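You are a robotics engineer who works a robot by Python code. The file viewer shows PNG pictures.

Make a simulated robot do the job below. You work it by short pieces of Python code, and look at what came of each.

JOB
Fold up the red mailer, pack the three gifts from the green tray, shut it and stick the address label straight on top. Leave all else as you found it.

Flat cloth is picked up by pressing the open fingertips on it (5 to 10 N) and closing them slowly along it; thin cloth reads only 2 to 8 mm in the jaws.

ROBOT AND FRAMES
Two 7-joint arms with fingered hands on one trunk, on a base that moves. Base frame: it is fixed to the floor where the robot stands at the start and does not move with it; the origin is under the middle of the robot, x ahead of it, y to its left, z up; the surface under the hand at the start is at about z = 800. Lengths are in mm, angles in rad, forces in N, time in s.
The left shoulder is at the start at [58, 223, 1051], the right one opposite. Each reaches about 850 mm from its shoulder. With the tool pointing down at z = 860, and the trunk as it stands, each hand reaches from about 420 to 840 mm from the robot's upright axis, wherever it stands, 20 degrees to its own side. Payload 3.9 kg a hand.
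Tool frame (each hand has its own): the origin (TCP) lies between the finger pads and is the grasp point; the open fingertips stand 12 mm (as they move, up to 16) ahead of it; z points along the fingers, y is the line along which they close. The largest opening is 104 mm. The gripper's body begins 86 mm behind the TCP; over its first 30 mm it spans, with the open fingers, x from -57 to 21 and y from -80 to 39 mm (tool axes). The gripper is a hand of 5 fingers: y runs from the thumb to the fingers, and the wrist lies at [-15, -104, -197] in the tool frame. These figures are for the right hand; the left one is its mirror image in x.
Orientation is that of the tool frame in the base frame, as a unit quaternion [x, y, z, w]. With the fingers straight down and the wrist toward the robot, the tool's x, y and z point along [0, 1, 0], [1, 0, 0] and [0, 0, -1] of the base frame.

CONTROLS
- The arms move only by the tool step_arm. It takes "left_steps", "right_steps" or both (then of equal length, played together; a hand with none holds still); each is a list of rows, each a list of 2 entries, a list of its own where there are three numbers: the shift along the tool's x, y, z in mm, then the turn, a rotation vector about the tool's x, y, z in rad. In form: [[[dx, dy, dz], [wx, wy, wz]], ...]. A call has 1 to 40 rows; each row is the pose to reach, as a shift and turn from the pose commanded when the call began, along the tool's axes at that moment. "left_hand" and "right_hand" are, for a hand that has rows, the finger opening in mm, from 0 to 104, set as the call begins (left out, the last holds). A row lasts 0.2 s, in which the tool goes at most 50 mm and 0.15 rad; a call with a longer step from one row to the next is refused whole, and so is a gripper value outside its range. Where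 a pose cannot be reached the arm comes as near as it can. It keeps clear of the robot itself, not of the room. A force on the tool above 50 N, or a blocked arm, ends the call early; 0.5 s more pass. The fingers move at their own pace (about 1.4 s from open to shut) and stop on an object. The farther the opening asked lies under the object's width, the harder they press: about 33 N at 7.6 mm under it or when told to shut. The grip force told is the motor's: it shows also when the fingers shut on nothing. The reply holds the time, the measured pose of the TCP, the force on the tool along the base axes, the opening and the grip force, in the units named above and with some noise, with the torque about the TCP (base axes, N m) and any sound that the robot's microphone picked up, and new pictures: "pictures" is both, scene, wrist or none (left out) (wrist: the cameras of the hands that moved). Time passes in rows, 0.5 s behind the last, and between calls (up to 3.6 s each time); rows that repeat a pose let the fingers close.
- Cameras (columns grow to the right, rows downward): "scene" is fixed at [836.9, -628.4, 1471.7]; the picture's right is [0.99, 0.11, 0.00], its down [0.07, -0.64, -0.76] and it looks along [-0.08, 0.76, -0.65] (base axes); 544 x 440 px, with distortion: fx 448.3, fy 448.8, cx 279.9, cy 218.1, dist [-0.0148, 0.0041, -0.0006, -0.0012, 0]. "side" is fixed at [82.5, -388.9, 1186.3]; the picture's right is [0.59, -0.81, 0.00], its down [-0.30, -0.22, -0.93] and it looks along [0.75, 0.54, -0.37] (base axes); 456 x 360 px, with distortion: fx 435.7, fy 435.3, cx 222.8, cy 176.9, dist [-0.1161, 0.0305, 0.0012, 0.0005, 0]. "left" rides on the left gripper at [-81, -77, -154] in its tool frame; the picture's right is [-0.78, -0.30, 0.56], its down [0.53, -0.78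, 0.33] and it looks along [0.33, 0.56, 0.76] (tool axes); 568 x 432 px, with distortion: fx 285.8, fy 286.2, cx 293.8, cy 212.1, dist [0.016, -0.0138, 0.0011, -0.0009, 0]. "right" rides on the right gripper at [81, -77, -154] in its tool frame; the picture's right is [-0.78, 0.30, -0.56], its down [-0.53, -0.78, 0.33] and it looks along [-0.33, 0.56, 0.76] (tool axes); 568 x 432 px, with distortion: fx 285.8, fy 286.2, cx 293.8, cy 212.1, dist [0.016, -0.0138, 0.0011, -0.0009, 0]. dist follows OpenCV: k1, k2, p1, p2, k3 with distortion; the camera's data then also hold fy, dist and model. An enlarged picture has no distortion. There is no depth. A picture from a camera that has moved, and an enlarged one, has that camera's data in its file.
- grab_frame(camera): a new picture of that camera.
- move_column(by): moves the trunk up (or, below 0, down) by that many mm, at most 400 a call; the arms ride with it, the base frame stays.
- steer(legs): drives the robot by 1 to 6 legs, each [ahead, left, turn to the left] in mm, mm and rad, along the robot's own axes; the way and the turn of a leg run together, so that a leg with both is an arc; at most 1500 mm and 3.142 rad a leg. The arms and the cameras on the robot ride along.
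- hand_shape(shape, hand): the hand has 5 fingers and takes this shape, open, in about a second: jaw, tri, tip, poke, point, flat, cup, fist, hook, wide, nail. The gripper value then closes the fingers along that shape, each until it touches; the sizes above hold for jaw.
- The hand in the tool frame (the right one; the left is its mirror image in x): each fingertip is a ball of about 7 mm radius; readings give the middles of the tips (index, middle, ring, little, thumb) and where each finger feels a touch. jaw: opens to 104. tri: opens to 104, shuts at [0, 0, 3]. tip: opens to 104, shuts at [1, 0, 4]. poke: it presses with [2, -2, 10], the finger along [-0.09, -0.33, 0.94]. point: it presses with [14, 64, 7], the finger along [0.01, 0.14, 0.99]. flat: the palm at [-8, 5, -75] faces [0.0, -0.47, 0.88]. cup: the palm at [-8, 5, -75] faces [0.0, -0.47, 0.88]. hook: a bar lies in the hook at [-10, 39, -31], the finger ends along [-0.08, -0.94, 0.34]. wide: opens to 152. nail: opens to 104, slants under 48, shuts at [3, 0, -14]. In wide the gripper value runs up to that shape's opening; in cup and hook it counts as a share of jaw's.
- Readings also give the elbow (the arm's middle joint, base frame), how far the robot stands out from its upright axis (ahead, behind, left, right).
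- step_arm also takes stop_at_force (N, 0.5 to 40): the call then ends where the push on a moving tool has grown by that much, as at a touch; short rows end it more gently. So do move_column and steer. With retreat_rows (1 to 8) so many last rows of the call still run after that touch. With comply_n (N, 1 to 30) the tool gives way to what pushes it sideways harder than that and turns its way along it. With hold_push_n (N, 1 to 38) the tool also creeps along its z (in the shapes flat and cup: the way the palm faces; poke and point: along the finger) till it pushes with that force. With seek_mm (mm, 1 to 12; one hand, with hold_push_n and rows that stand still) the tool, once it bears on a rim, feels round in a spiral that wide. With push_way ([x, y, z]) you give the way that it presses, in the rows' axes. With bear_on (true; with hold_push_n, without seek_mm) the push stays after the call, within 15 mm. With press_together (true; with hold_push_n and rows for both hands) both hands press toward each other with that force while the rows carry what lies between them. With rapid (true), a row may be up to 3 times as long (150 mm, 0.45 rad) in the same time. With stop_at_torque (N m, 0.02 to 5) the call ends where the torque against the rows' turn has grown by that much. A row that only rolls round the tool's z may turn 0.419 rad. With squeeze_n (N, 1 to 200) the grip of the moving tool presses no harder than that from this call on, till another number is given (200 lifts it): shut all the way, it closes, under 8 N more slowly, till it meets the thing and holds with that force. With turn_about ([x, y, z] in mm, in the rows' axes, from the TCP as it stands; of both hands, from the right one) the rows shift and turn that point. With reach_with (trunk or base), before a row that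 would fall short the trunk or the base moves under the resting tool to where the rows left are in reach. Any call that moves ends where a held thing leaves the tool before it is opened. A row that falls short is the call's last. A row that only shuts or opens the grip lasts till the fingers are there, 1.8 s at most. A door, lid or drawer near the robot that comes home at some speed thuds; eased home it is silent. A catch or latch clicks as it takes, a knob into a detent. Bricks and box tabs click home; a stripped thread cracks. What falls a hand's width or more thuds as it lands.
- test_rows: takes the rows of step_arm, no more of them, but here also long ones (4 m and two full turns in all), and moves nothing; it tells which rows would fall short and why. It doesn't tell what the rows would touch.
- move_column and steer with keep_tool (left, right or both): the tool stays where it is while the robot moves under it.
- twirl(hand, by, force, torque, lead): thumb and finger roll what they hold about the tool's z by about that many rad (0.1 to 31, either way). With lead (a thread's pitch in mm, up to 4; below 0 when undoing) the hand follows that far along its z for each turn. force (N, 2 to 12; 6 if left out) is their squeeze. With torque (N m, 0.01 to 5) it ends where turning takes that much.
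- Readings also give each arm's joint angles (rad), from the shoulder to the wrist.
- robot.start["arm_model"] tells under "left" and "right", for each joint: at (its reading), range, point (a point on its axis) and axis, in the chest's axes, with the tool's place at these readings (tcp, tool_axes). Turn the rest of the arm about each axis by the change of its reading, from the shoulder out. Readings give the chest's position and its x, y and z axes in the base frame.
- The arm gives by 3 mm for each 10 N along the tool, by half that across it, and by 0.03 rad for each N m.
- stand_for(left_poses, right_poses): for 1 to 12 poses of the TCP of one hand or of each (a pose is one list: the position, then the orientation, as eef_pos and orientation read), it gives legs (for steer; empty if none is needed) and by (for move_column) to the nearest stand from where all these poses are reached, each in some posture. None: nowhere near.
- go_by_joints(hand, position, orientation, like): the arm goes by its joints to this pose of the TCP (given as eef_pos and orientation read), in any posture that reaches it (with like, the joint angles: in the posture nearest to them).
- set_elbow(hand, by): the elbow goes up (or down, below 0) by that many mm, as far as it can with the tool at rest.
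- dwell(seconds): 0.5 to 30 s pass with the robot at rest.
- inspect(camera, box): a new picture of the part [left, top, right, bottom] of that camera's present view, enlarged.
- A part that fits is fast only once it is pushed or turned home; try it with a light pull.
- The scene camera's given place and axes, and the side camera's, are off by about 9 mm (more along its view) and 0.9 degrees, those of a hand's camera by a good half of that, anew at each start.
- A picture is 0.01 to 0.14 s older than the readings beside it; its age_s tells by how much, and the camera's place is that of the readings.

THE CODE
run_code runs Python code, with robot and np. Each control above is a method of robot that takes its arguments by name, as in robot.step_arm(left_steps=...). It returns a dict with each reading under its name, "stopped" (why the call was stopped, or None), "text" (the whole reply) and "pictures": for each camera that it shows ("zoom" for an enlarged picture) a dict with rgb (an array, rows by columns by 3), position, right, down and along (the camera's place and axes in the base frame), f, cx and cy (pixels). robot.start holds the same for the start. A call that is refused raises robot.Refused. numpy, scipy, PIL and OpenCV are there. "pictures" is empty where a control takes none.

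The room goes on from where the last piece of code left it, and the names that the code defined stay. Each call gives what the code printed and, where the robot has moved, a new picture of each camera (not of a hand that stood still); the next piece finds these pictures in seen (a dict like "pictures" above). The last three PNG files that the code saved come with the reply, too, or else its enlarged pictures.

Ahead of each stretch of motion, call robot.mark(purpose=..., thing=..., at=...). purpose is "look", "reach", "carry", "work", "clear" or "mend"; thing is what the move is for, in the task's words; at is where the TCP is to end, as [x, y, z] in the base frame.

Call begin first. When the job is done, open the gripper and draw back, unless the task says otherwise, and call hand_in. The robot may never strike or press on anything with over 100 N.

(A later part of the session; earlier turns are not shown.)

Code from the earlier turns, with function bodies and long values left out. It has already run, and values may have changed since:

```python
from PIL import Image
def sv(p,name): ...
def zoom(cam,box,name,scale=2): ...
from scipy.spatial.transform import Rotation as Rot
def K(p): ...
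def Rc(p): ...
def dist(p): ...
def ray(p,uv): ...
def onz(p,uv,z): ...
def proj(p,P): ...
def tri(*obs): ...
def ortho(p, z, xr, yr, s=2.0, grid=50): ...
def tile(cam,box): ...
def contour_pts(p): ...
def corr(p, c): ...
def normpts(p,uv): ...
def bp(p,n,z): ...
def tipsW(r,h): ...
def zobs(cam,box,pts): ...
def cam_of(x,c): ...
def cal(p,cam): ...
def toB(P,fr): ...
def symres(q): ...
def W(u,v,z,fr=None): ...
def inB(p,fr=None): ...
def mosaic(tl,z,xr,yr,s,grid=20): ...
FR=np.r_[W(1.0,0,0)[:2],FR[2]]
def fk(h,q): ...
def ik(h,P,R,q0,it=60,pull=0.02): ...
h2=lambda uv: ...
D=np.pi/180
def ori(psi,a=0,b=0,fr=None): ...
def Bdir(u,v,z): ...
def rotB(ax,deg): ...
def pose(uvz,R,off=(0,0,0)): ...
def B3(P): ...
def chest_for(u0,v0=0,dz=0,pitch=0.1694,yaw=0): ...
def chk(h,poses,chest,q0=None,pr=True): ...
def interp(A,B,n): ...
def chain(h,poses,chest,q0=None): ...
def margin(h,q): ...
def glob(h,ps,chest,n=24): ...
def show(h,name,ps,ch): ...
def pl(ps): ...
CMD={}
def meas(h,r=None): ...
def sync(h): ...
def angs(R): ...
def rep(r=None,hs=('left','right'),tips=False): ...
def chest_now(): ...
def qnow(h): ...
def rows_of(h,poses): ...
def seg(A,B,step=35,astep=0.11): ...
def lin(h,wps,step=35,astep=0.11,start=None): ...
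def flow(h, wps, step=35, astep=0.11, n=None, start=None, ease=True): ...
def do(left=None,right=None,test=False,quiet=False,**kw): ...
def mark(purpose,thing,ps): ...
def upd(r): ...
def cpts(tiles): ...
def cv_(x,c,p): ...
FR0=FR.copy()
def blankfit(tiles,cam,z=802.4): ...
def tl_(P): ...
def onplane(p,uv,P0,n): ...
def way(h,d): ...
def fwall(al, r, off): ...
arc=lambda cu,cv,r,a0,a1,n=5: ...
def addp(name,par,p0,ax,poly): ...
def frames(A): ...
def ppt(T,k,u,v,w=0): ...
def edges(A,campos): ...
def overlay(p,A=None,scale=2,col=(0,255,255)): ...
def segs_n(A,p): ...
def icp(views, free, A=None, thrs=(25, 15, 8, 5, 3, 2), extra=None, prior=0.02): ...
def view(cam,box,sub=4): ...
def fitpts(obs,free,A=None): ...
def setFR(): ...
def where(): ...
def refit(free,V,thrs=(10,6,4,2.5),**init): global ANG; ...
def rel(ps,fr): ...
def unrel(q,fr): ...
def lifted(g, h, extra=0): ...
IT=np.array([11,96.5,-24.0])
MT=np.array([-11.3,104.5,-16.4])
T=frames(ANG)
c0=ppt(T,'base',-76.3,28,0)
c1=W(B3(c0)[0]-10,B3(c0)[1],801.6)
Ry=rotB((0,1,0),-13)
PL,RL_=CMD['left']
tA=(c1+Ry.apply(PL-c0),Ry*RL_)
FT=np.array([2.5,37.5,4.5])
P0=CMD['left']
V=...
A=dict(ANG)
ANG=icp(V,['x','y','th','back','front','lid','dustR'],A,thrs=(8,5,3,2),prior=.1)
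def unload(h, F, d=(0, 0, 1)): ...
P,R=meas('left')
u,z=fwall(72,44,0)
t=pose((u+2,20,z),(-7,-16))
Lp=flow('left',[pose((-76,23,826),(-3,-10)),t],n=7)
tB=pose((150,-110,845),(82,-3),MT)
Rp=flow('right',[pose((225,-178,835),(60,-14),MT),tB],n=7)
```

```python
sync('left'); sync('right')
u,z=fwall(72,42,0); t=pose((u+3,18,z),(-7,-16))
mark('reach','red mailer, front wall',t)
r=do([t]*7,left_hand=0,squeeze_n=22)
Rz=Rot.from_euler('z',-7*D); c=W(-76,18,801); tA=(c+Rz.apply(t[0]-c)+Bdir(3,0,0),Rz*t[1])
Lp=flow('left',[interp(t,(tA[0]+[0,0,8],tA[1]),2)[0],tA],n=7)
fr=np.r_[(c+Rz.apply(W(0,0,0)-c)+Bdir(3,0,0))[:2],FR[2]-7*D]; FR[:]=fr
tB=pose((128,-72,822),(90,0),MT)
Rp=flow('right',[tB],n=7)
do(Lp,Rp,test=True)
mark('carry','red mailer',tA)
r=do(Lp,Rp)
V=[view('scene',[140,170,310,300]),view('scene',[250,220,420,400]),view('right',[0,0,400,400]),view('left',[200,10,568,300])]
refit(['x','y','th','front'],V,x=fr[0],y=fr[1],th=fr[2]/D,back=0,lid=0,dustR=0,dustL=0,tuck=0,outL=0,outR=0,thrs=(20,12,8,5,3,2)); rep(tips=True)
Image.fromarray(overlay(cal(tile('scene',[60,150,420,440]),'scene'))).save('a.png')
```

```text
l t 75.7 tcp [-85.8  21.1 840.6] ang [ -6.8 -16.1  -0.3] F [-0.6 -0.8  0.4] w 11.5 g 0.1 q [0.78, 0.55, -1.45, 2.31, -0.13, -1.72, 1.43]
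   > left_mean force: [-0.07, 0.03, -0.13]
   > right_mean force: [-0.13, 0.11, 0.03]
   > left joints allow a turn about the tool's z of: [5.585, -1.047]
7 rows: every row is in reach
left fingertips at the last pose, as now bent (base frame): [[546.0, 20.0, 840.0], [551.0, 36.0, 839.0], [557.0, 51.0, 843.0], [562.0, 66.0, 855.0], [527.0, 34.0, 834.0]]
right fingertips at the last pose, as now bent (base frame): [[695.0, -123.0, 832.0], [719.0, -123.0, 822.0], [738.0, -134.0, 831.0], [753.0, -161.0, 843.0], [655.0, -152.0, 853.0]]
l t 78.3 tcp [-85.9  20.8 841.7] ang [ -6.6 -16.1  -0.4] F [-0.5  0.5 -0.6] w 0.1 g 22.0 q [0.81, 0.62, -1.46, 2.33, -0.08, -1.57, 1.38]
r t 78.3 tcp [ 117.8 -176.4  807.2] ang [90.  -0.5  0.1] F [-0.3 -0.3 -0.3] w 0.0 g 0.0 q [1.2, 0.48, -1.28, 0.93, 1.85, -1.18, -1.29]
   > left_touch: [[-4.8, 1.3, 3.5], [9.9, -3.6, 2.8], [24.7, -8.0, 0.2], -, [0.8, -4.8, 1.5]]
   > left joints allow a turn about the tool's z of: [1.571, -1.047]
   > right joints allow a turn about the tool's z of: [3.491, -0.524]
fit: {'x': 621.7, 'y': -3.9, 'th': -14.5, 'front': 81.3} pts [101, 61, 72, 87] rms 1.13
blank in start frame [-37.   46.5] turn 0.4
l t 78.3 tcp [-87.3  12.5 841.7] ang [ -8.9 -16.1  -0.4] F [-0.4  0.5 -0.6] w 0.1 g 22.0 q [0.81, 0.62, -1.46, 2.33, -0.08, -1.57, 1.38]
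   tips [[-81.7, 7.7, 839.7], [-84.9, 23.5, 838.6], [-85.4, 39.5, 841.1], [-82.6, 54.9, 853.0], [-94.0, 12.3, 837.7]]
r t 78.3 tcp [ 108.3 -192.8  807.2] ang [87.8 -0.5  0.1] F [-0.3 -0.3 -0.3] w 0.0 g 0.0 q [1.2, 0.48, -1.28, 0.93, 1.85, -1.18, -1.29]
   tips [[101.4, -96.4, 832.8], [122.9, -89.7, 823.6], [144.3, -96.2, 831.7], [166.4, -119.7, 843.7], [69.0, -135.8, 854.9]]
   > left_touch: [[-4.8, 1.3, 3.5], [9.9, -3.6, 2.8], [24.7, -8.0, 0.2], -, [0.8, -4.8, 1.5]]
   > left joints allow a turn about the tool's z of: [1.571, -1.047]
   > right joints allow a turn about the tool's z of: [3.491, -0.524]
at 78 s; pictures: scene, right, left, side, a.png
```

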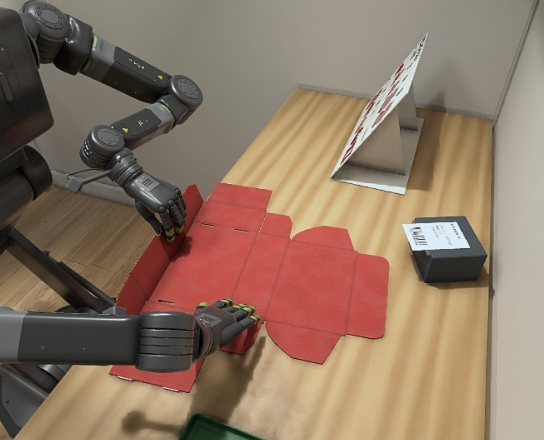

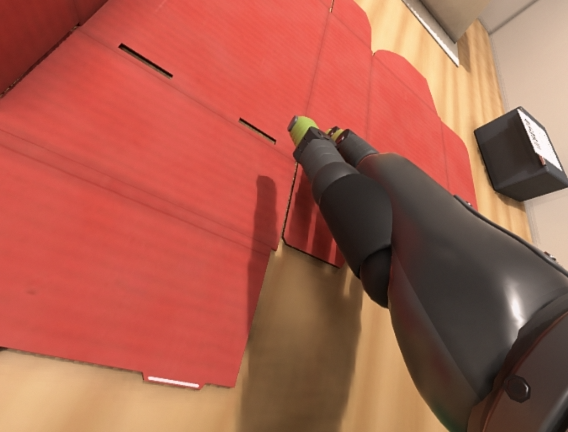

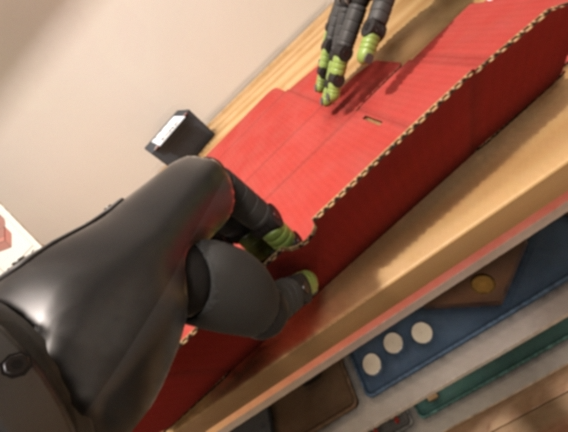

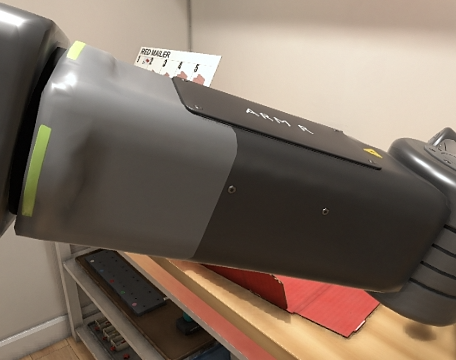

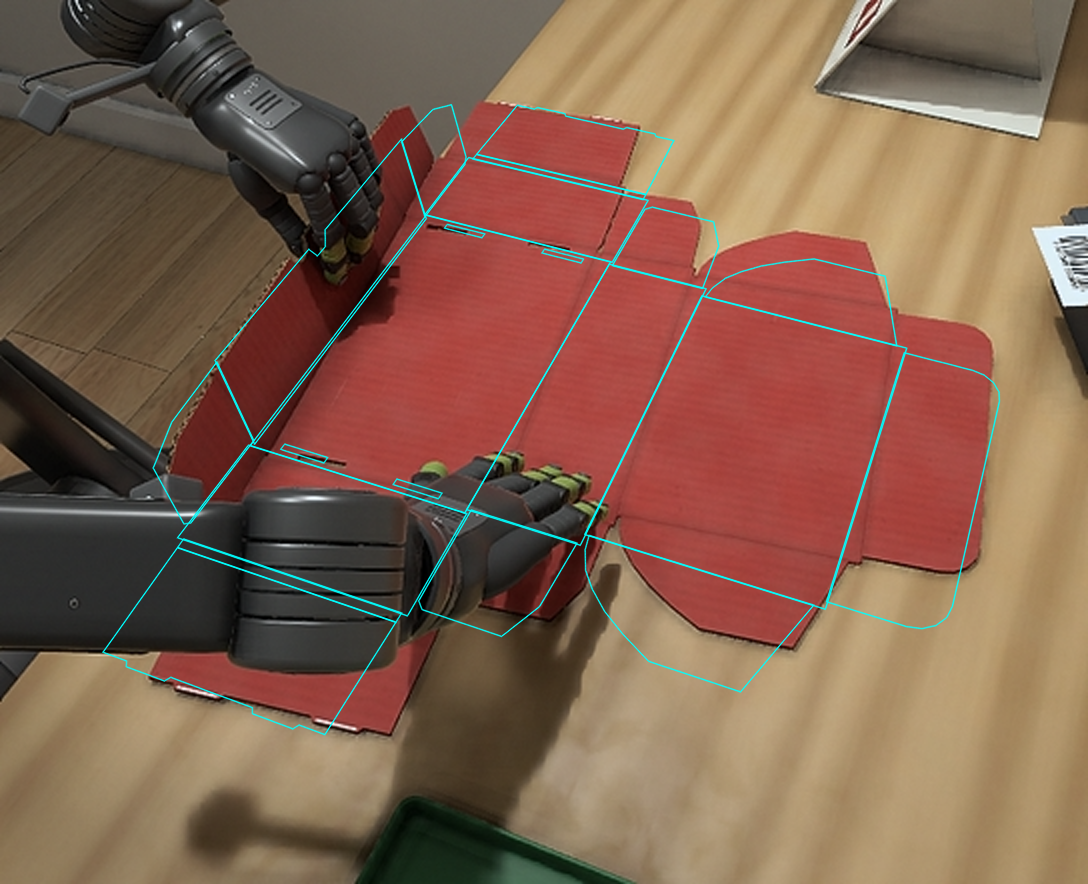

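```python
p1=cal(tile('scene',[60,150,420,440]),'scene')
obs=[(p1,h2((480,101)),'innL',(-70.7,275.5,1.3)),(p1,h2((639,126)),'innL',(70.7,275.5,1.3)),(p1,h2((390,733)),'innR',(70.7,-275.5,1.3)),(p1,h2((795,647)),'dustR',(270.7,-176,1.3)),(p1,h2((865,242)),'dustL',(270.7,176,1.3))]
A=fitpts(obs,['x','y','th'],dict(ANG,front=72))
ANG=icp(V,['x','y','th','front','z','pitch'],A,thrs=(5,3,2)); where(); setFR(); rep(tips=True)
print([np.round(toB(W(-76.3,v,0),FR0),1) for v in (-120,0,120)])
Image.fromarray(overlay(p1)).save('a.png')
```

```text
pts fit: {'x': 622.9, 'y': -1.8, 'th': -7.7} [1.4 1.  0.5 1.3 1.4]
fit: {'x': 623.1, 'y': -3.3, 'th': -7.7, 'front': 73.6, 'z': 802.9, 'pitch': 0.3} pts [307, 246, 279, 177] rms 0.71
blank in start frame [-35.8  47.4] turn 7.2
l t 78.3 tcp [-86.6  22.  841.7] ang [-15.7 -16.1  -0.4] F [-0.4  0.6 -0.6] w 0.1 g 22.0 q [0.81, 0.62, -1.46, 2.33, -0.08, -1.57, 1.38]
   tips [[-81.5, 16.6, 839.7], [-82.9, 32.6, 838.6], [-81.5, 48.6, 841.1], [-76.9, 63.6, 853.0], [-93.2, 22.6, 837.7]]
r t 78.3 tcp [  83.3 -205.1  807.2] ang [80.9 -0.5  0.1] F [-0.4 -0.3 -0.3] w 0.0 g 0.0 q [1.2, 0.48, -1.28, 0.93, 1.85, -1.18, -1.29]
   tips [[87.9, -108.6, 832.8], [110.0, -104.4, 823.6], [130.4, -113.4, 831.7], [149.6, -139.4, 843.7], [51.0, -143.8, 854.9]]
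   > left_touch: [[-4.8, 1.3, 3.5], [9.9, -3.6, 2.8], [24.7, -8.0, 0.2], -, [0.8, -4.8, 1.5]]
   > left joints allow a turn about the tool's z of: [1.571, -1.047]
   > right joints allow a turn about the tool's z of: [3.491, -0.524]
[array([-96.4, -81.2]), array([-111.5,   37.8]), array([-126.6,  156.9])]
at 78 s; pictures: a.png
```

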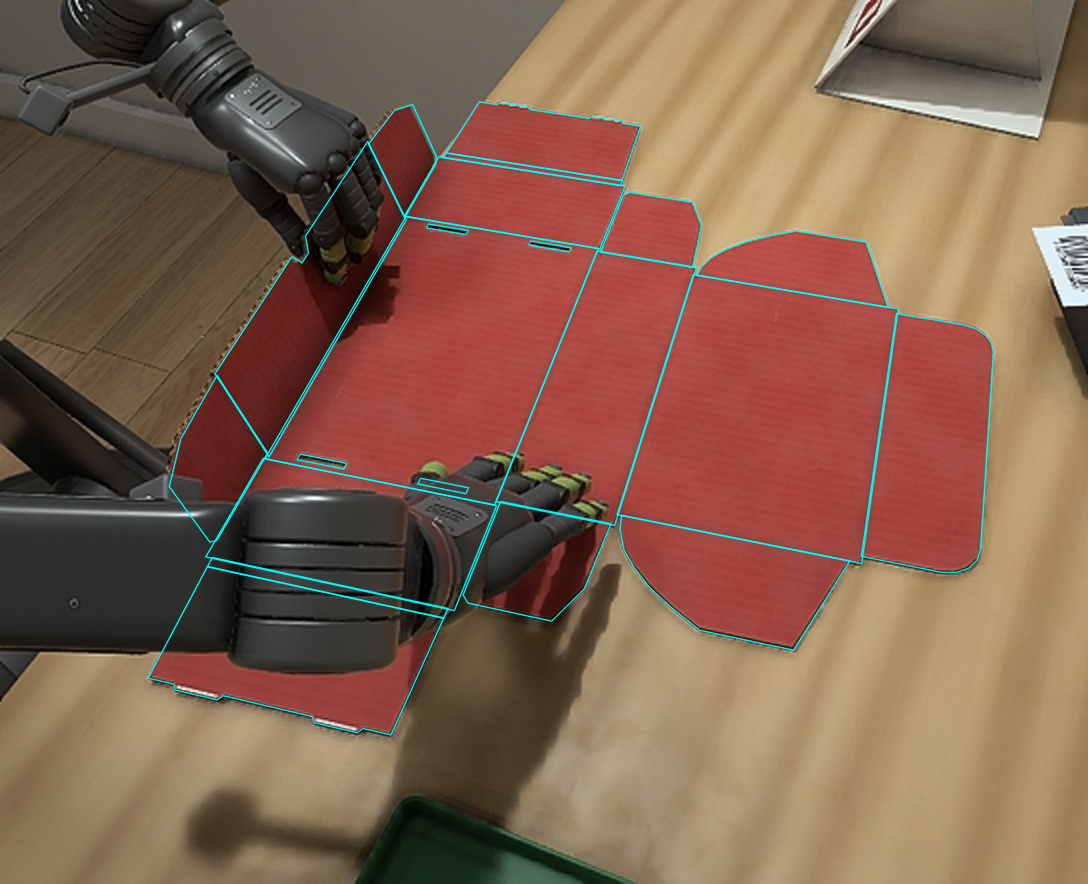

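```python
sync('left')
t=CMD['left']; Rz=Rot.from_euler('z',-10*D); c=W(-80,22,801); tA=(c+Rz.apply(t[0]-c)+Bdir(2,0,0.3),Rz*t[1])
Lp=flow('left',[interp(t,(tA[0]+[0,0,5],tA[1]),2)[0],tA],n=6)
mark('carry','red mailer',tA)
r=do(Lp)
def corners(p,box):
    pass
fr=np.r_[(c+Rz.apply(W(0,0,0)-c)+Bdir(2,0,0))[:2],FR[2]-10*D]
def multi(V,free,starts,thrs=(8,5,3,2)):
    # try several first guesses and keep the one that explains most contour points
    import io,contextlib
    best=None
    for s in starts:
        with contextlib.redirect_stdout(io.StringIO()): A=icp([(p,n[::3]) for p,n in V],free,dict(ANG,**s),thrs=thrs)
        sc_=0
        for p,n in V:
            a,b=segs_n(A,p); d=np.c_[n,np.ones(len(n))]; d/=np.linalg.norm(d,axis=1)[:,None]
            e=b-a; de=d@e.T; tt=np.clip((d@a.T*de-(a*e).sum(1))/((e*e).sum(1)-de**2+1e-9),0,1); Q=a[None]+tt[...,None]*e[None]
            sc_+=(np.linalg.norm(np.cross(Q,d[:,None]),axis=2).min(1)<1.2).sum()
        if best is None or sc_>best[0]: best=(sc_,A)
    return best[1]
V=[view('scene',[140,170,310,300]),view('scene',[250,220,420,400]),view('scene',[85,330,280,420]),view('right',[0,0,400,400])]
def about(c,deg,sh=(0,0,0)):
    q=c+Rot.from_euler('z',deg*D).apply(np.array([ANG['x'],ANG['y'],0])-c)+Bdir(*sh); return dict(x=q[0],y=q[1],th=ANG['th']+deg)
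ANG=multi(V,['x','y','th'],[about(c,d,(2,0,0)) for d in (-12,-10,-8,-6,-4,-2)])
refit(['x','y','th','front','z','pitch'],V,thrs=(3,2)); rep(tips=True)
Image.fromarray(overlay(cal(tile('scene',[60,150,420,440]),'scene'))).save('a.png')
```

```text
l t 80.6 tcp [-86.1  21.6 841.6] ang [-25.8 -16.1  -0.3] F [-0.1  0.8  0.4] w 0.1 g 22.0 q [0.86, 0.72, -1.48, 2.33, -0.01, -1.34, 1.3]
   > left_touch: [[-7.2, 1.3, 3.9], [10.1, -4.3, 3.1], [25.2, -8.9, -1.6], -, [-0.3, -4.6, 1.5]]
   > left joints allow a turn about the tool's z of: [1.222, -1.222]
fit: {'x': 620.1, 'y': -13.1, 'th': -14.7, 'front': 72.7, 'z': 801.5, 'pitch': 0.3} pts [296, 250, 166, 258] rms 0.69
blank in start frame [-36.2  37.2] turn 0.2
l t 80.6 tcp [-87.7  21.2 841.6] ang [-18.8 -16.1  -0.3] F [-0.2  0.8  0.4] w 0.1 g 22.0 q [0.86, 0.72, -1.48, 2.33, -0.01, -1.34, 1.3]
   tips [[-83.6, 13.5, 838.5], [-83.4, 31.7, 838.5], [-81.8, 48.0, 841.0], [-75.8, 62.3, 853.0], [-95.4, 22.9, 837.7]]
r t 80.6 tcp [ 108.2 -183.4  807.1] ang [87.9 -0.5  0.1] F [-0.1 -0.   0.6] w 0.0 g 0.1 q [1.2, 0.48, -1.28, 0.92, 1.85, -1.18, -1.29]
   tips [[101.1, -87.1, 832.7], [122.5, -80.3, 823.5], [143.9, -86.7, 831.6], [166.1, -110.2, 843.6], [68.7, -126.5, 854.8]]
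   > left_touch: [[-7.2, 1.3, 3.9], [10.1, -4.3, 3.1], [25.2, -8.9, -1.6], -, [-0.3, -4.6, 1.5]]
   > left joints allow a turn about the tool's z of: [1.222, -1.222]
at 81 s; pictures: scene, left, side, a.png
```

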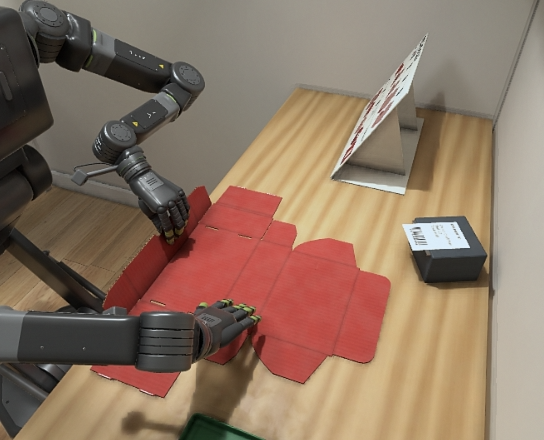

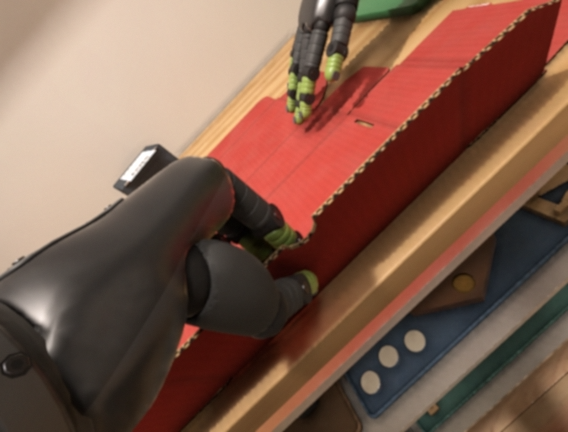

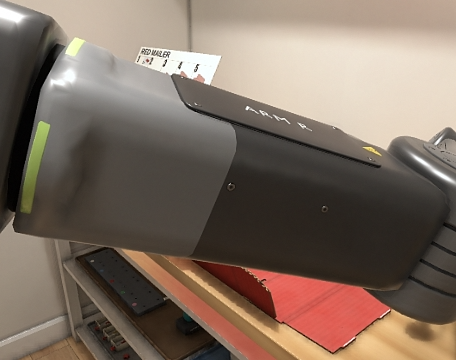

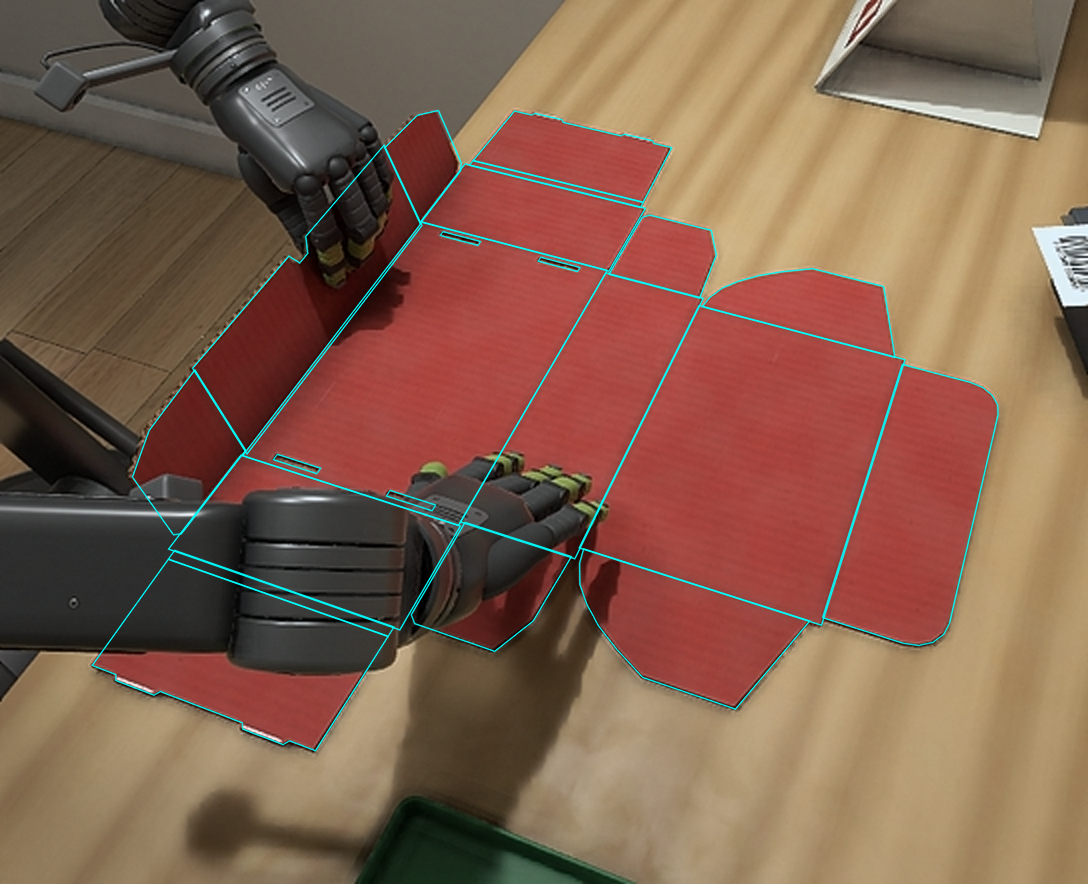

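```python
sync('right'); sync('left')
tB=pose((129,-78,809),(91,0),MT)
mark('work','red mailer, hold the back wall down',tB)
r=do(right=flow('right',[tB],n=4)+[tB]*2,hold_push_n=16,push_way=way('right',(0,0,-1)),bear_on=True); rep(hs=['right'],tips=True)
GA=CMD['left']; cB=W(76.3,0,801.3)
def baseup(phi,k=0.72):
    Rr=rotB((0,1,0),phi); return (cB+Rr.apply(GA[0]-cB),rotB((0,1,0),phi*k)*GA[1])
Lp=[baseup(p_) for p_ in (1.5,4.5,9,14,19,24,29,34,39,44,48.5,52.5,55,56)]
do(Lp,test=True); print(B3(Lp[-1][0]))
```

```text
r t 82.4 tcp [ 119.6 -180.6  778.7] ang [91.1 -2.  -0.3] F [-2.9 -3.2 10.2] w 0.0 g 0.0 q [1.18, 0.36, -1.24, 0.67, 1.88, -1.24, -1.5]
   > left_mean force: [0.32, 0.39, -0.44]
   > left_touch: [[-5.6, 1.8, 4.2], [9.9, -4.2, 2.7], [25.2, -9.0, -1.6], -, [1.4, -3.8, 1.7]]
   > right_mean force: [-2.82, -3.77, 10.12]
   > right_still pressing with: 16
   > right_touch: [[10.9, 97.1, -21.2], [-10.1, 109.2, -20.6], [-32.6, 98.5, -21.4], -, -]
   > right joints allow a turn about the tool's z of: [3.316, -0.175]
r t 82.4 tcp [ 119.6 -180.6  778.7] ang [91.1 -2.  -0.3] F [-2.9 -3.2 10.2] w 0.0 g 0.0 q [1.18, 0.36, -1.24, 0.67, 1.88, -1.24, -1.5]
   tips [[106.6, -83.7, 807.3], [127.1, -72.0, 808.2], [150.2, -81.8, 808.0], [173.1, -105.4, 817.6], [76.7, -127.3, 827.6]]
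   > left_mean force: [0.32, 0.39, -0.44]
   > left_touch: [[-5.6, 1.8, 4.2], [9.9, -4.2, 2.7], [25.2, -9.0, -1.6], -, [1.4, -3.8, 1.7]]
   > right_mean force: [-2.82, -3.77, 10.12]
   > right_still pressing with: 16
   > right_touch: [[10.9, 97.1, -21.2], [-10.1, 109.2, -20.6], [-32.6, 98.5, -21.4], -, -]
   > right joints allow a turn about the tool's z of: [3.316, -0.175]
14 rows: every row is in reach
left fingertips at the last pose, as now bent (base frame): [[644.0, -3.0, 955.0], [649.0, 13.0, 954.0], [655.0, 27.0, 956.0], [671.0, 39.0, 960.0], [637.0, 7.0, 961.0]]
[ 18.01865088  21.23782745 959.77380689]
at 82 s; pictures: scene, right, side
```

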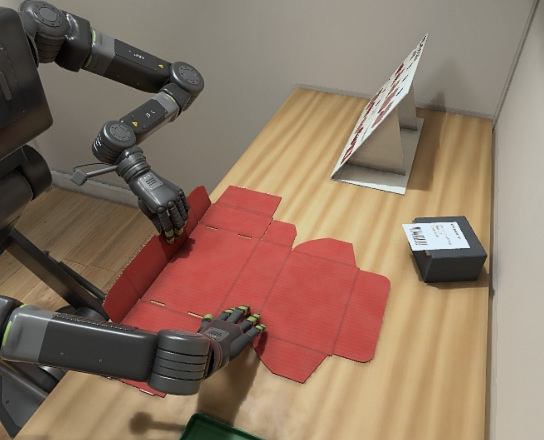

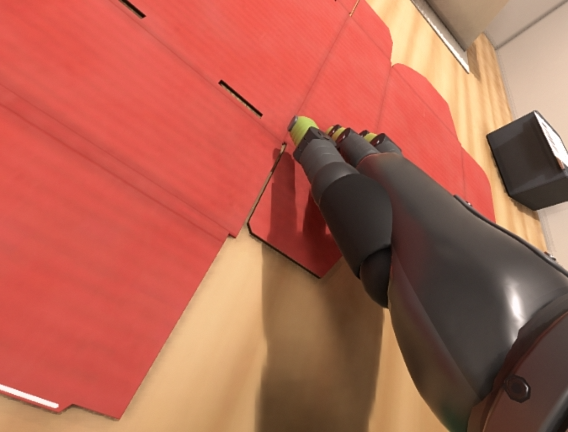

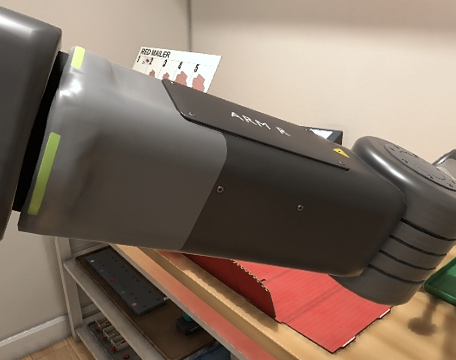

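```python
mark('work','red mailer, crease the back wall',Lp[-1])
r=do(Lp+[Lp[-1]]); rep(tips=True)
def tilted(phi,**k):
    c=W(76.3,0,801.3); q=c+rotB((0,1,0),phi).apply(Bdir(-76.3,0,0)); return dict(x=q[0],y=q[1],z=q[2],th=FR[2]/D,pitch=phi,back=phi,roll=0,**k)
V=[view('scene',[130,110,330,300]),view('scene',[250,220,420,400]),view('right',[0,0,400,400])]
ANG=multi(V,['x','y','th','z','pitch','back','front'],[tilted(p_,front=f) for p_ in (48,52,56) for f in (62,72)])
ANG=icp(V,['x','y','th','z','pitch','roll','back','front','lid'],thrs=(3,2),prior=.2); where()
Image.fromarray(overlay(cal(tile('scene',[100,110,420,440]),'scene'))).save('a.png')
```

```text
l t 85.9 tcp [ 17.4  22.  962.7] ang [-19.5  22.3 -13.5] F [-1.9  2.2  0.2] w 0.1 g 21.8 q [1.32, 0.5, -1.13, 1.62, 1.3, -1.54, 0.81]
   > left_touch: [[-4.9, 1.9, 3.1], [10.3, -4.7, 2.0], [25.7, -6.2, -2.5], -, [1.5, -4.2, 3.1]]
   > right_still pressing with: 16
   > right_touch: [[11.8, 94.7, -18.8], [-11.2, 107.2, -17.1], -, -, -]
   > left joints allow a turn about the tool's z of: [1.92, -2.094]
l t 85.9 tcp [ 17.4  22.  962.7] ang [-19.5  22.3 -13.5] F [-1.9  2.2  0.2] w 0.1 g 21.8 q [1.32, 0.5, -1.13, 1.62, 1.3, -1.54, 0.81]
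   tips [[18.8, 16.5, 957.6], [18.6, 32.5, 957.5], [22.7, 47.6, 958.7], [33.7, 63.1, 963.5], [10.1, 24.6, 963.5]]
r t 85.9 tcp [ 120.5 -177.7  779. ] ang [91.1 -3.7 -0.7] F [-1.6 -0.9 16.6] w 96.0 g 0.0 q [1.17, 0.35, -1.22, 0.66, 1.9, -1.23, -1.52]
   tips [[106.9, -84.4, 808.4], [129.5, -71.3, 806.5], [151.3, -81.1, 808.9], [173.8, -103.6, 820.4], [77.3, -125.8, 829.1]]
   > left_touch: [[-4.9, 1.9, 3.1], [10.3, -4.7, 2.0], [25.7, -6.2, -2.5], -, [1.5, -4.2, 3.1]]
   > right_still pressing with: 16
   > right_touch: [[11.8, 94.7, -18.8], [-11.2, 107.2, -17.1], -, -, -]
   > left joints allow a turn about the tool's z of: [1.92, -2.094]
fit: {'x': 654.8, 'y': -19.5, 'th': -15.1, 'z': 864.3, 'pitch': 56.4, 'roll': 0.3, 'back': 55.2, 'front': 64.9, 'lid': 1.4} pts [183, 243, 215] rms 0.56
blank in start frame [-1.  39.9] turn -0.1
at 86 s; pictures: scene, right, left, side, a.png
```

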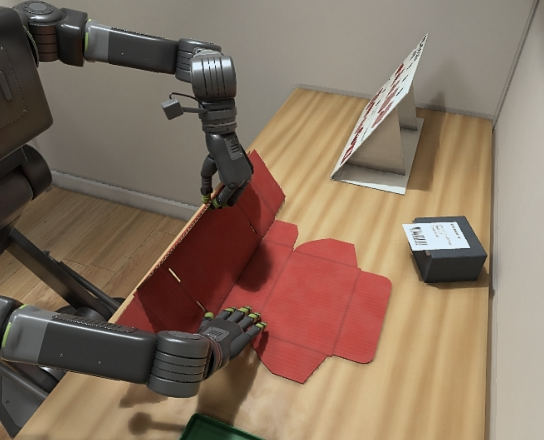

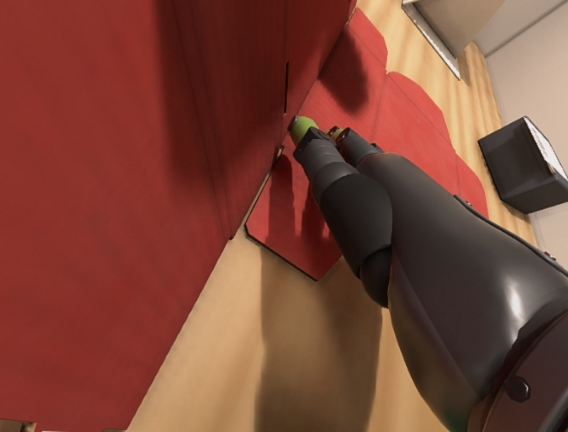

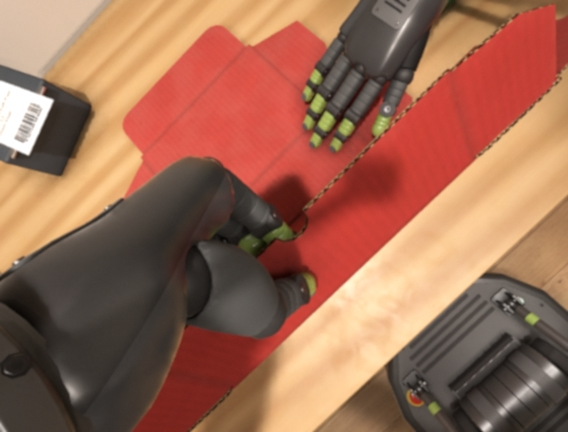

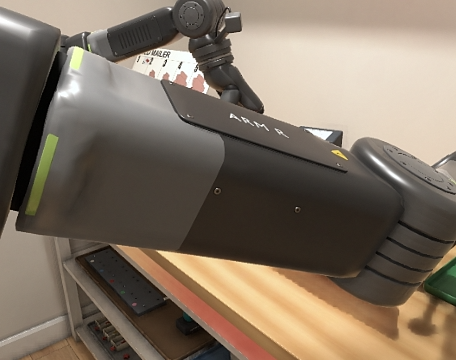

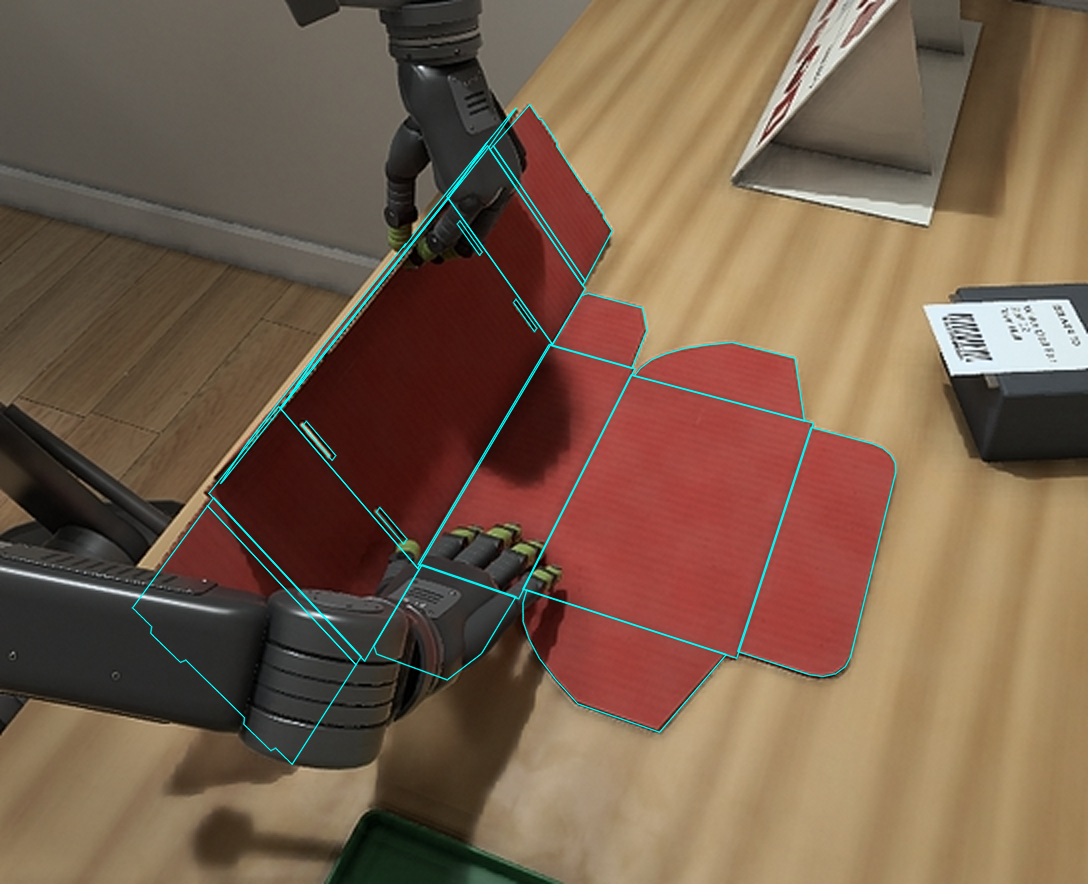

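```python
P,R=meas('right'); CMD['right']=(P-[0,0,8],R*Rot.from_euler('x',3.5*D))
B0=CMD['right']
Lp=[baseup(p_) for p_ in (54,49,43,37,33,31)]
Rp=[B0]*5+flow('right',[pose((131,-78,835),(90,0),MT),pose((170,-150,850),(80,-4),MT),pose((212,-210,836),(70,-10),MT)],step=24)
Lp+=[Lp[-1]]*(len(Rp)-len(Lp)-2)+[baseup(p_) for p_ in (29,25,20,15,10,6,2.5,0.5,-0.2)]
do(Lp,Rp,test=True)
mark('carry','red mailer, lay the base down',Lp[-1])
r=do(Lp,Rp); rep(tips=True)
V=[view('scene',[140,170,330,300]),view('scene',[230,170,420,380]),view('scene',[85,260,280,420]),view('left',[200,10,568,300])]
flat=dict(x=FR[0],y=FR[1],th=FR[2]/D,z=801.2,pitch=0,roll=0,front=73,lid=-1)
ANG=multi(V,['x','y','th','back'],[dict(flat,back=b,th=flat['th']+d) for b in (18,22,26) for d in (0,4)])
refit(['x','y','th','back','front','lid','z','pitch'],V,thrs=(3,2)); rep(tips=True)
Image.fromarray(overlay(cal(tile('scene',[60,150,420,440]),'scene'))).save('a.png')
```

```text
22 rows: every row is in reach
left fingertips at the last pose, as now bent (base frame): [[544.0, 23.0, 839.0], [550.0, 39.0, 838.0], [554.0, 53.0, 841.0], [564.0, 67.0, 853.0], [536.0, 34.0, 837.0]]
right fingertips at the last pose, as now bent (base frame): [[745.0, -269.0, 839.0], [771.0, -273.0, 838.0], [783.0, -294.0, 839.0], [788.0, -325.0, 848.0], [697.0, -288.0, 856.0]]
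l t 90.9 tcp [-87.7  19.5 841.3] ang [-18.9 -16.2  -0.7] F [-1.  -0.4  2. ] w 0.1 g 21.7 q [0.86, 0.73, -1.49, 2.34, -0.01, -1.34, 1.31]
r t 90.9 tcp [ 165.8 -305.1  799.9] ang [70.  -9.5  0.3] F [0.  0.  0.4] w 0.0 g 0.0 q [1.22, 0.41, -1.08, 0.3, 2.0, -1.26, -1.62]
   > left_touch: [[-4.6, 0.0, 3.9], [11.0, -4.6, 3.8], [25.3, -8.2, -1.3], -, [2.2, -5.7, 2.4]]
   > left joints allow a turn about the tool's z of: [1.396, -1.396]
   > right joints allow a turn about the tool's z of: [0.698, 0.0]
l t 90.9 tcp [-87.7  19.5 841.3] ang [-18.9 -16.2  -0.7] F [-1.  -0.4  2. ] w 0.1 g 21.7 q [0.86, 0.73, -1.49, 2.34, -0.01, -1.34, 1.31]
   tips [[-85.1, 14.2, 839.3], [-83.4, 29.9, 838.1], [-81.9, 45.6, 841.4], [-75.6, 60.5, 852.4], [-95.6, 22.8, 836.7]]
r t 90.9 tcp [ 165.8 -305.1  799.9] ang [70.  -9.5  0.3] F [0.  0.  0.4] w 0.0 g 0.0 q [1.22, 0.41, -1.08, 0.3, 2.0, -1.26, -1.62]
   tips [[184.7, -217.3, 837.2], [211.2, -213.6, 835.7], [228.5, -229.4, 838.8], [241.3, -259.5, 847.6], [143.1, -246.6, 855.9]]
   > left_touch: [[-4.6, 0.0, 3.9], [11.0, -4.6, 3.8], [25.3, -8.2, -1.3], -, [2.2, -5.7, 2.4]]
   > left joints allow a turn about the tool's z of: [1.396, -1.396]
   > right joints allow a turn about the tool's z of: [0.698, 0.0]
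fit: {'x': 617.8, 'y': -15.1, 'th': -17.0, 'back': 17.5, 'front': 73.5, 'lid': -0.6, 'z': 802.0, 'pitch': 0.1} pts [254, 323, 271, 225] rms 0.67
blank in start frame [-37.9  34.7] turn -2.0
l t 90.9 tcp [-86.8  18.5 841.3] ang [-16.6 -16.2  -0.7] F [-1.  -0.4  2. ] w 0.1 g 21.7 q [0.86, 0.73, -1.49, 2.34, -0.01, -1.34, 1.31]
   tips [[-84.0, 13.4, 839.3], [-82.9, 29.1, 838.1], [-82.1, 44.9, 841.4], [-76.4, 60.0, 852.4], [-94.9, 21.5, 836.7]]
r t 90.9 tcp [ 179.4 -295.7  799.9] ang [72.3 -9.5  0.3] F [0.  0.  0.4] w 0.0 g 0.0 q [1.22, 0.41, -1.08, 0.3, 2.0, -1.26, -1.62]
   tips [[194.8, -207.2, 837.2], [221.2, -202.5, 835.7], [239.1, -217.6, 838.8], [253.0, -247.1, 847.6], [154.4, -238.1, 855.9]]
   > left_touch: [[-4.6, 0.0, 3.9], [11.0, -4.6, 3.8], [25.3, -8.2, -1.3], -, [2.2, -5.7, 2.4]]
   > left joints allow a turn about the tool's z of: [1.396, -1.396]
   > right joints allow a turn about the tool's z of: [0.698, 0.0]
at 91 s; pictures: scene, right, left, side, a.png
```

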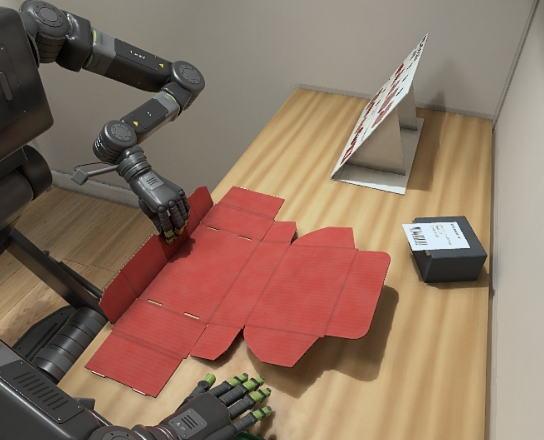

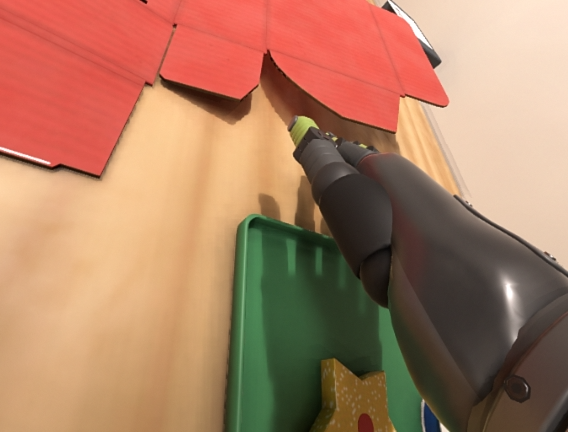

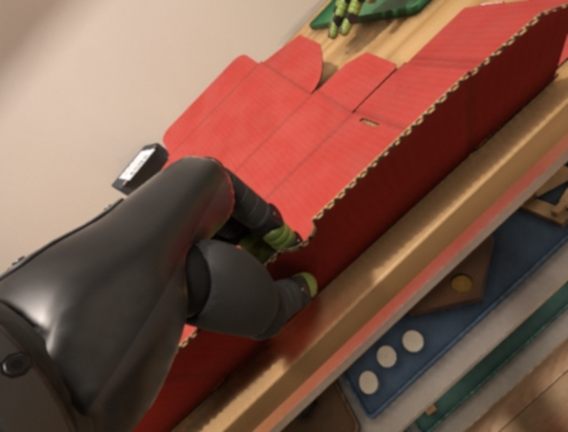

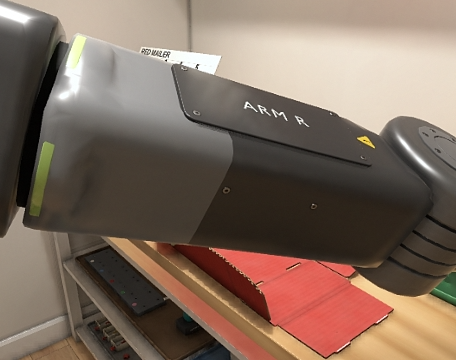

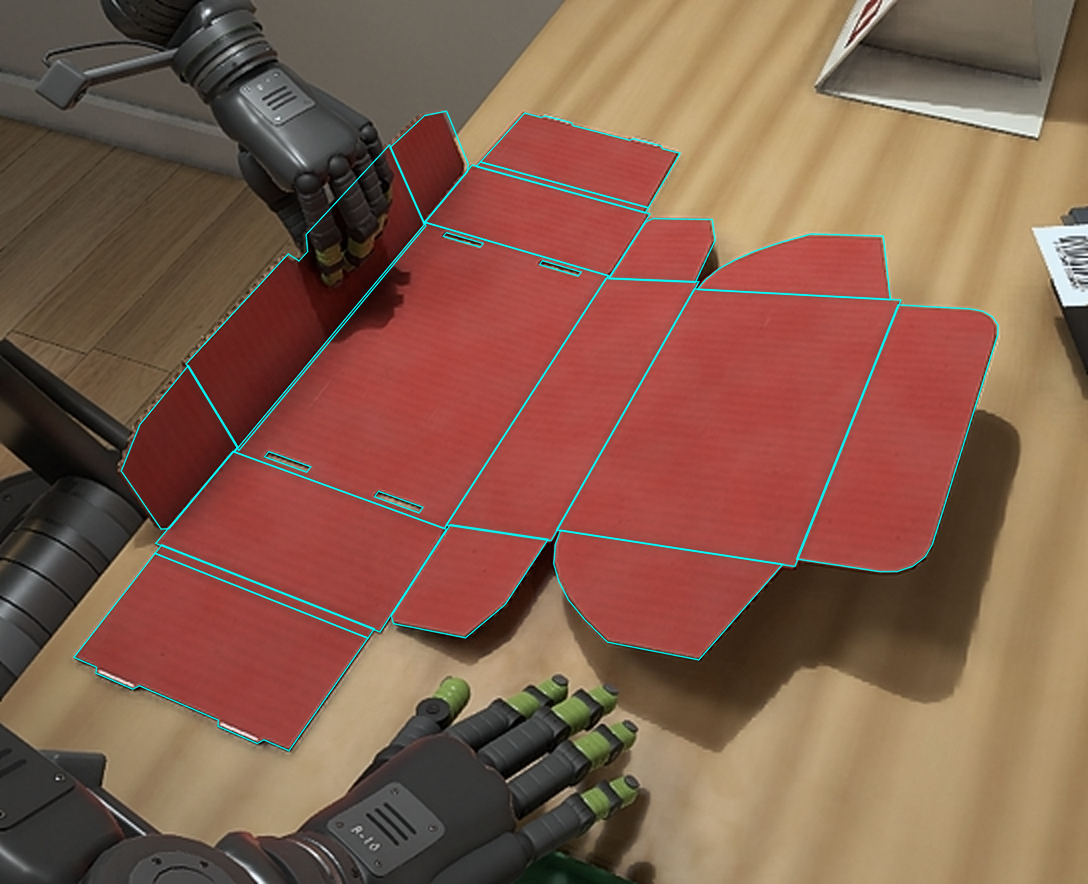

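```python
sync('left'); sync('right')
t=pose((-35,28,813.5),(0,-8),FT); P0=CMD['left']
Lp=[P0]*3+flow('left',[t],n=8)
tB=pose((210,-138,814),(72,-14),IT)
Rp=flow('right',[pose((200,-195,820),(72,-13),IT),tB],n=9)
do(Lp,Rp,test=True)
mark('reach','red mailer, under the lid',tB)
r=do(Lp,Rp,left_hand=60)
def bear(h,F,dz=6.5,n=3,tips=True):
    P,R=CMD[h]; rows=[(P+[0,0,-dz*f],R) for f in (.35,.65,.88)]+[(P+[0,0,-dz],R)]*n
    r=do(**{h:rows},hold_push_n=F,push_way=way(h,(0,0,-1)),bear_on=True,quiet=True); rep(hs=[h],tips=tips)
    P2,R2=meas(h); CMD[h]=(P2-[0,0,0.5*F],R); return r
mark('work','red mailer, hold the base down',t)
bear('left',20,6)
V=[view('scene',[140,170,330,300]),view('scene',[230,170,420,380]),view('scene',[85,260,280,420]),view('left',[200,10,568,300])]
ANG=multi(V,['x','y','th','back'],[about(W(-76,0,0),d) for d in (-3,0,3)])
refit(['x','y','th','back','front','lid'],V,thrs=(3,2),z=801.2,pitch=0); rep(tips=True)
Image.fromarray(overlay(cal(tile('scene',[60,150,420,440]),'scene'))).save('a.png')
```

```text
11 rows: right hand would fall short: row 2, 3, 4, 5, 6, 7, 8, 9, 10, 11 (row 2: the arm is stretched; short by 9.0 mm and 0.017 rad; the last pose is in reach with the trunk moved by -100.0 mm; with reach_with the robot looks for a place from which the rows are in reach)
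left fingertips at the last pose, as now bent (base frame): [[560.0, 28.0, 809.0], [562.0, 44.0, 810.0], [562.0, 59.0, 813.0], [570.0, 74.0, 825.0], [549.0, 36.0, 809.0]]
right fingertips at the last pose, as now bent (base frame): [[777.0, -209.0, 810.0], [803.0, -212.0, 811.0], [815.0, -233.0, 814.0], [820.0, -265.0, 821.0], [729.0, -228.0, 826.0]]
l t 92.0 tcp [-86.   20.6 839.1] ang [-16.6 -16.1  -0.6] F [ 0.1  0.8 -0.9] w 27.3 g 0.0 q [0.86, 0.73, -1.49, 2.33, -0.01, -1.33, 1.31]
r t 92.0 tcp [ 178.9 -291.8  791.3] ang [ 72.1 -10.2   0.3] F [ 0.2 -0.8  1.1] w 0.0 g 0.1 q [1.24, 0.34, -1.06, 0.14, 2.01, -1.29, -1.71]
   > right hand out of reach, approached as far as the arm can: row 2 (row 2: the arm is stretched; short by 9.0 mm and 0.017 rad)
   > left joints allow a turn about the tool's z of: [1.396, -1.396]
   > right joints allow a turn about the tool's z of: [0.0, 0.0]
l t 93.6 tcp [-80.9  18.2 802.6] ang [-16.6 -16.8  -0.5] F [-1.8  2.5  7.7] w 58.3 g 0.0 q [0.79, 0.71, -1.51, 2.23, -0.11, -1.24, 1.34]
   tips [[-47.6, 2.3, 809.8], [-43.2, 18.5, 810.8], [-38.2, 34.7, 813.5], [-36.1, 49.3, 825.1], [-115.2, 28.2, 789.2]]
   > left_mean force: [-0.1, 0.72, 2.67]
   > left_still pressing with: 20
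   > left_touch: [-, [11.8, 36.3, 10.6], -, -, -]
   > right_mean force: [0.18, 0.02, 0.25]
   > left joints allow a turn about the tool's z of: [1.396, -1.571]
fit: {'x': 618.0, 'y': -14.5, 'th': -17.1, 'back': 16.6, 'front': 72.2, 'lid': -0.7} pts [251, 326, 304, 179] rms 0.65
blank in start frame [-37.9  35.3] turn -2.1
l t 93.6 tcp [-80.9  17.4 802.6] ang [-16.5 -16.8  -0.5] F [-1.8  2.5  7.7] w 58.3 g 0.0 q [0.79, 0.71, -1.51, 2.23, -0.11, -1.24, 1.34]
   tips [[-47.6, 1.6, 809.8], [-43.3, 17.8, 810.8], [-38.2, 34.0, 813.5], [-36.1, 48.6, 825.1], [-115.2, 27.4, 789.2]]
r t 93.6 tcp [ 178.4 -290.4  792.2] ang [ 72.2 -10.2   0.3] F [-0.   0.4 -1.1] w 0.0 g 0.0 q [1.24, 0.34, -1.06, 0.14, 2.01, -1.29, -1.71]
   tips [[193.8, -202.4, 830.6], [220.1, -197.7, 829.3], [238.0, -212.9, 832.3], [251.9, -242.5, 840.8], [153.3, -233.6, 848.8]]
   > left_mean force: [-0.1, 0.72, 2.67]
   > left_still pressing with: 20
   > left_touch: [-, [11.8, 36.3, 10.6], -, -, -]
   > right_mean force: [0.18, 0.02, 0.25]
   > left joints allow a turn about the tool's z of: [1.396, -1.571]
at 94 s; pictures: scene, right, left, side, a.png
```

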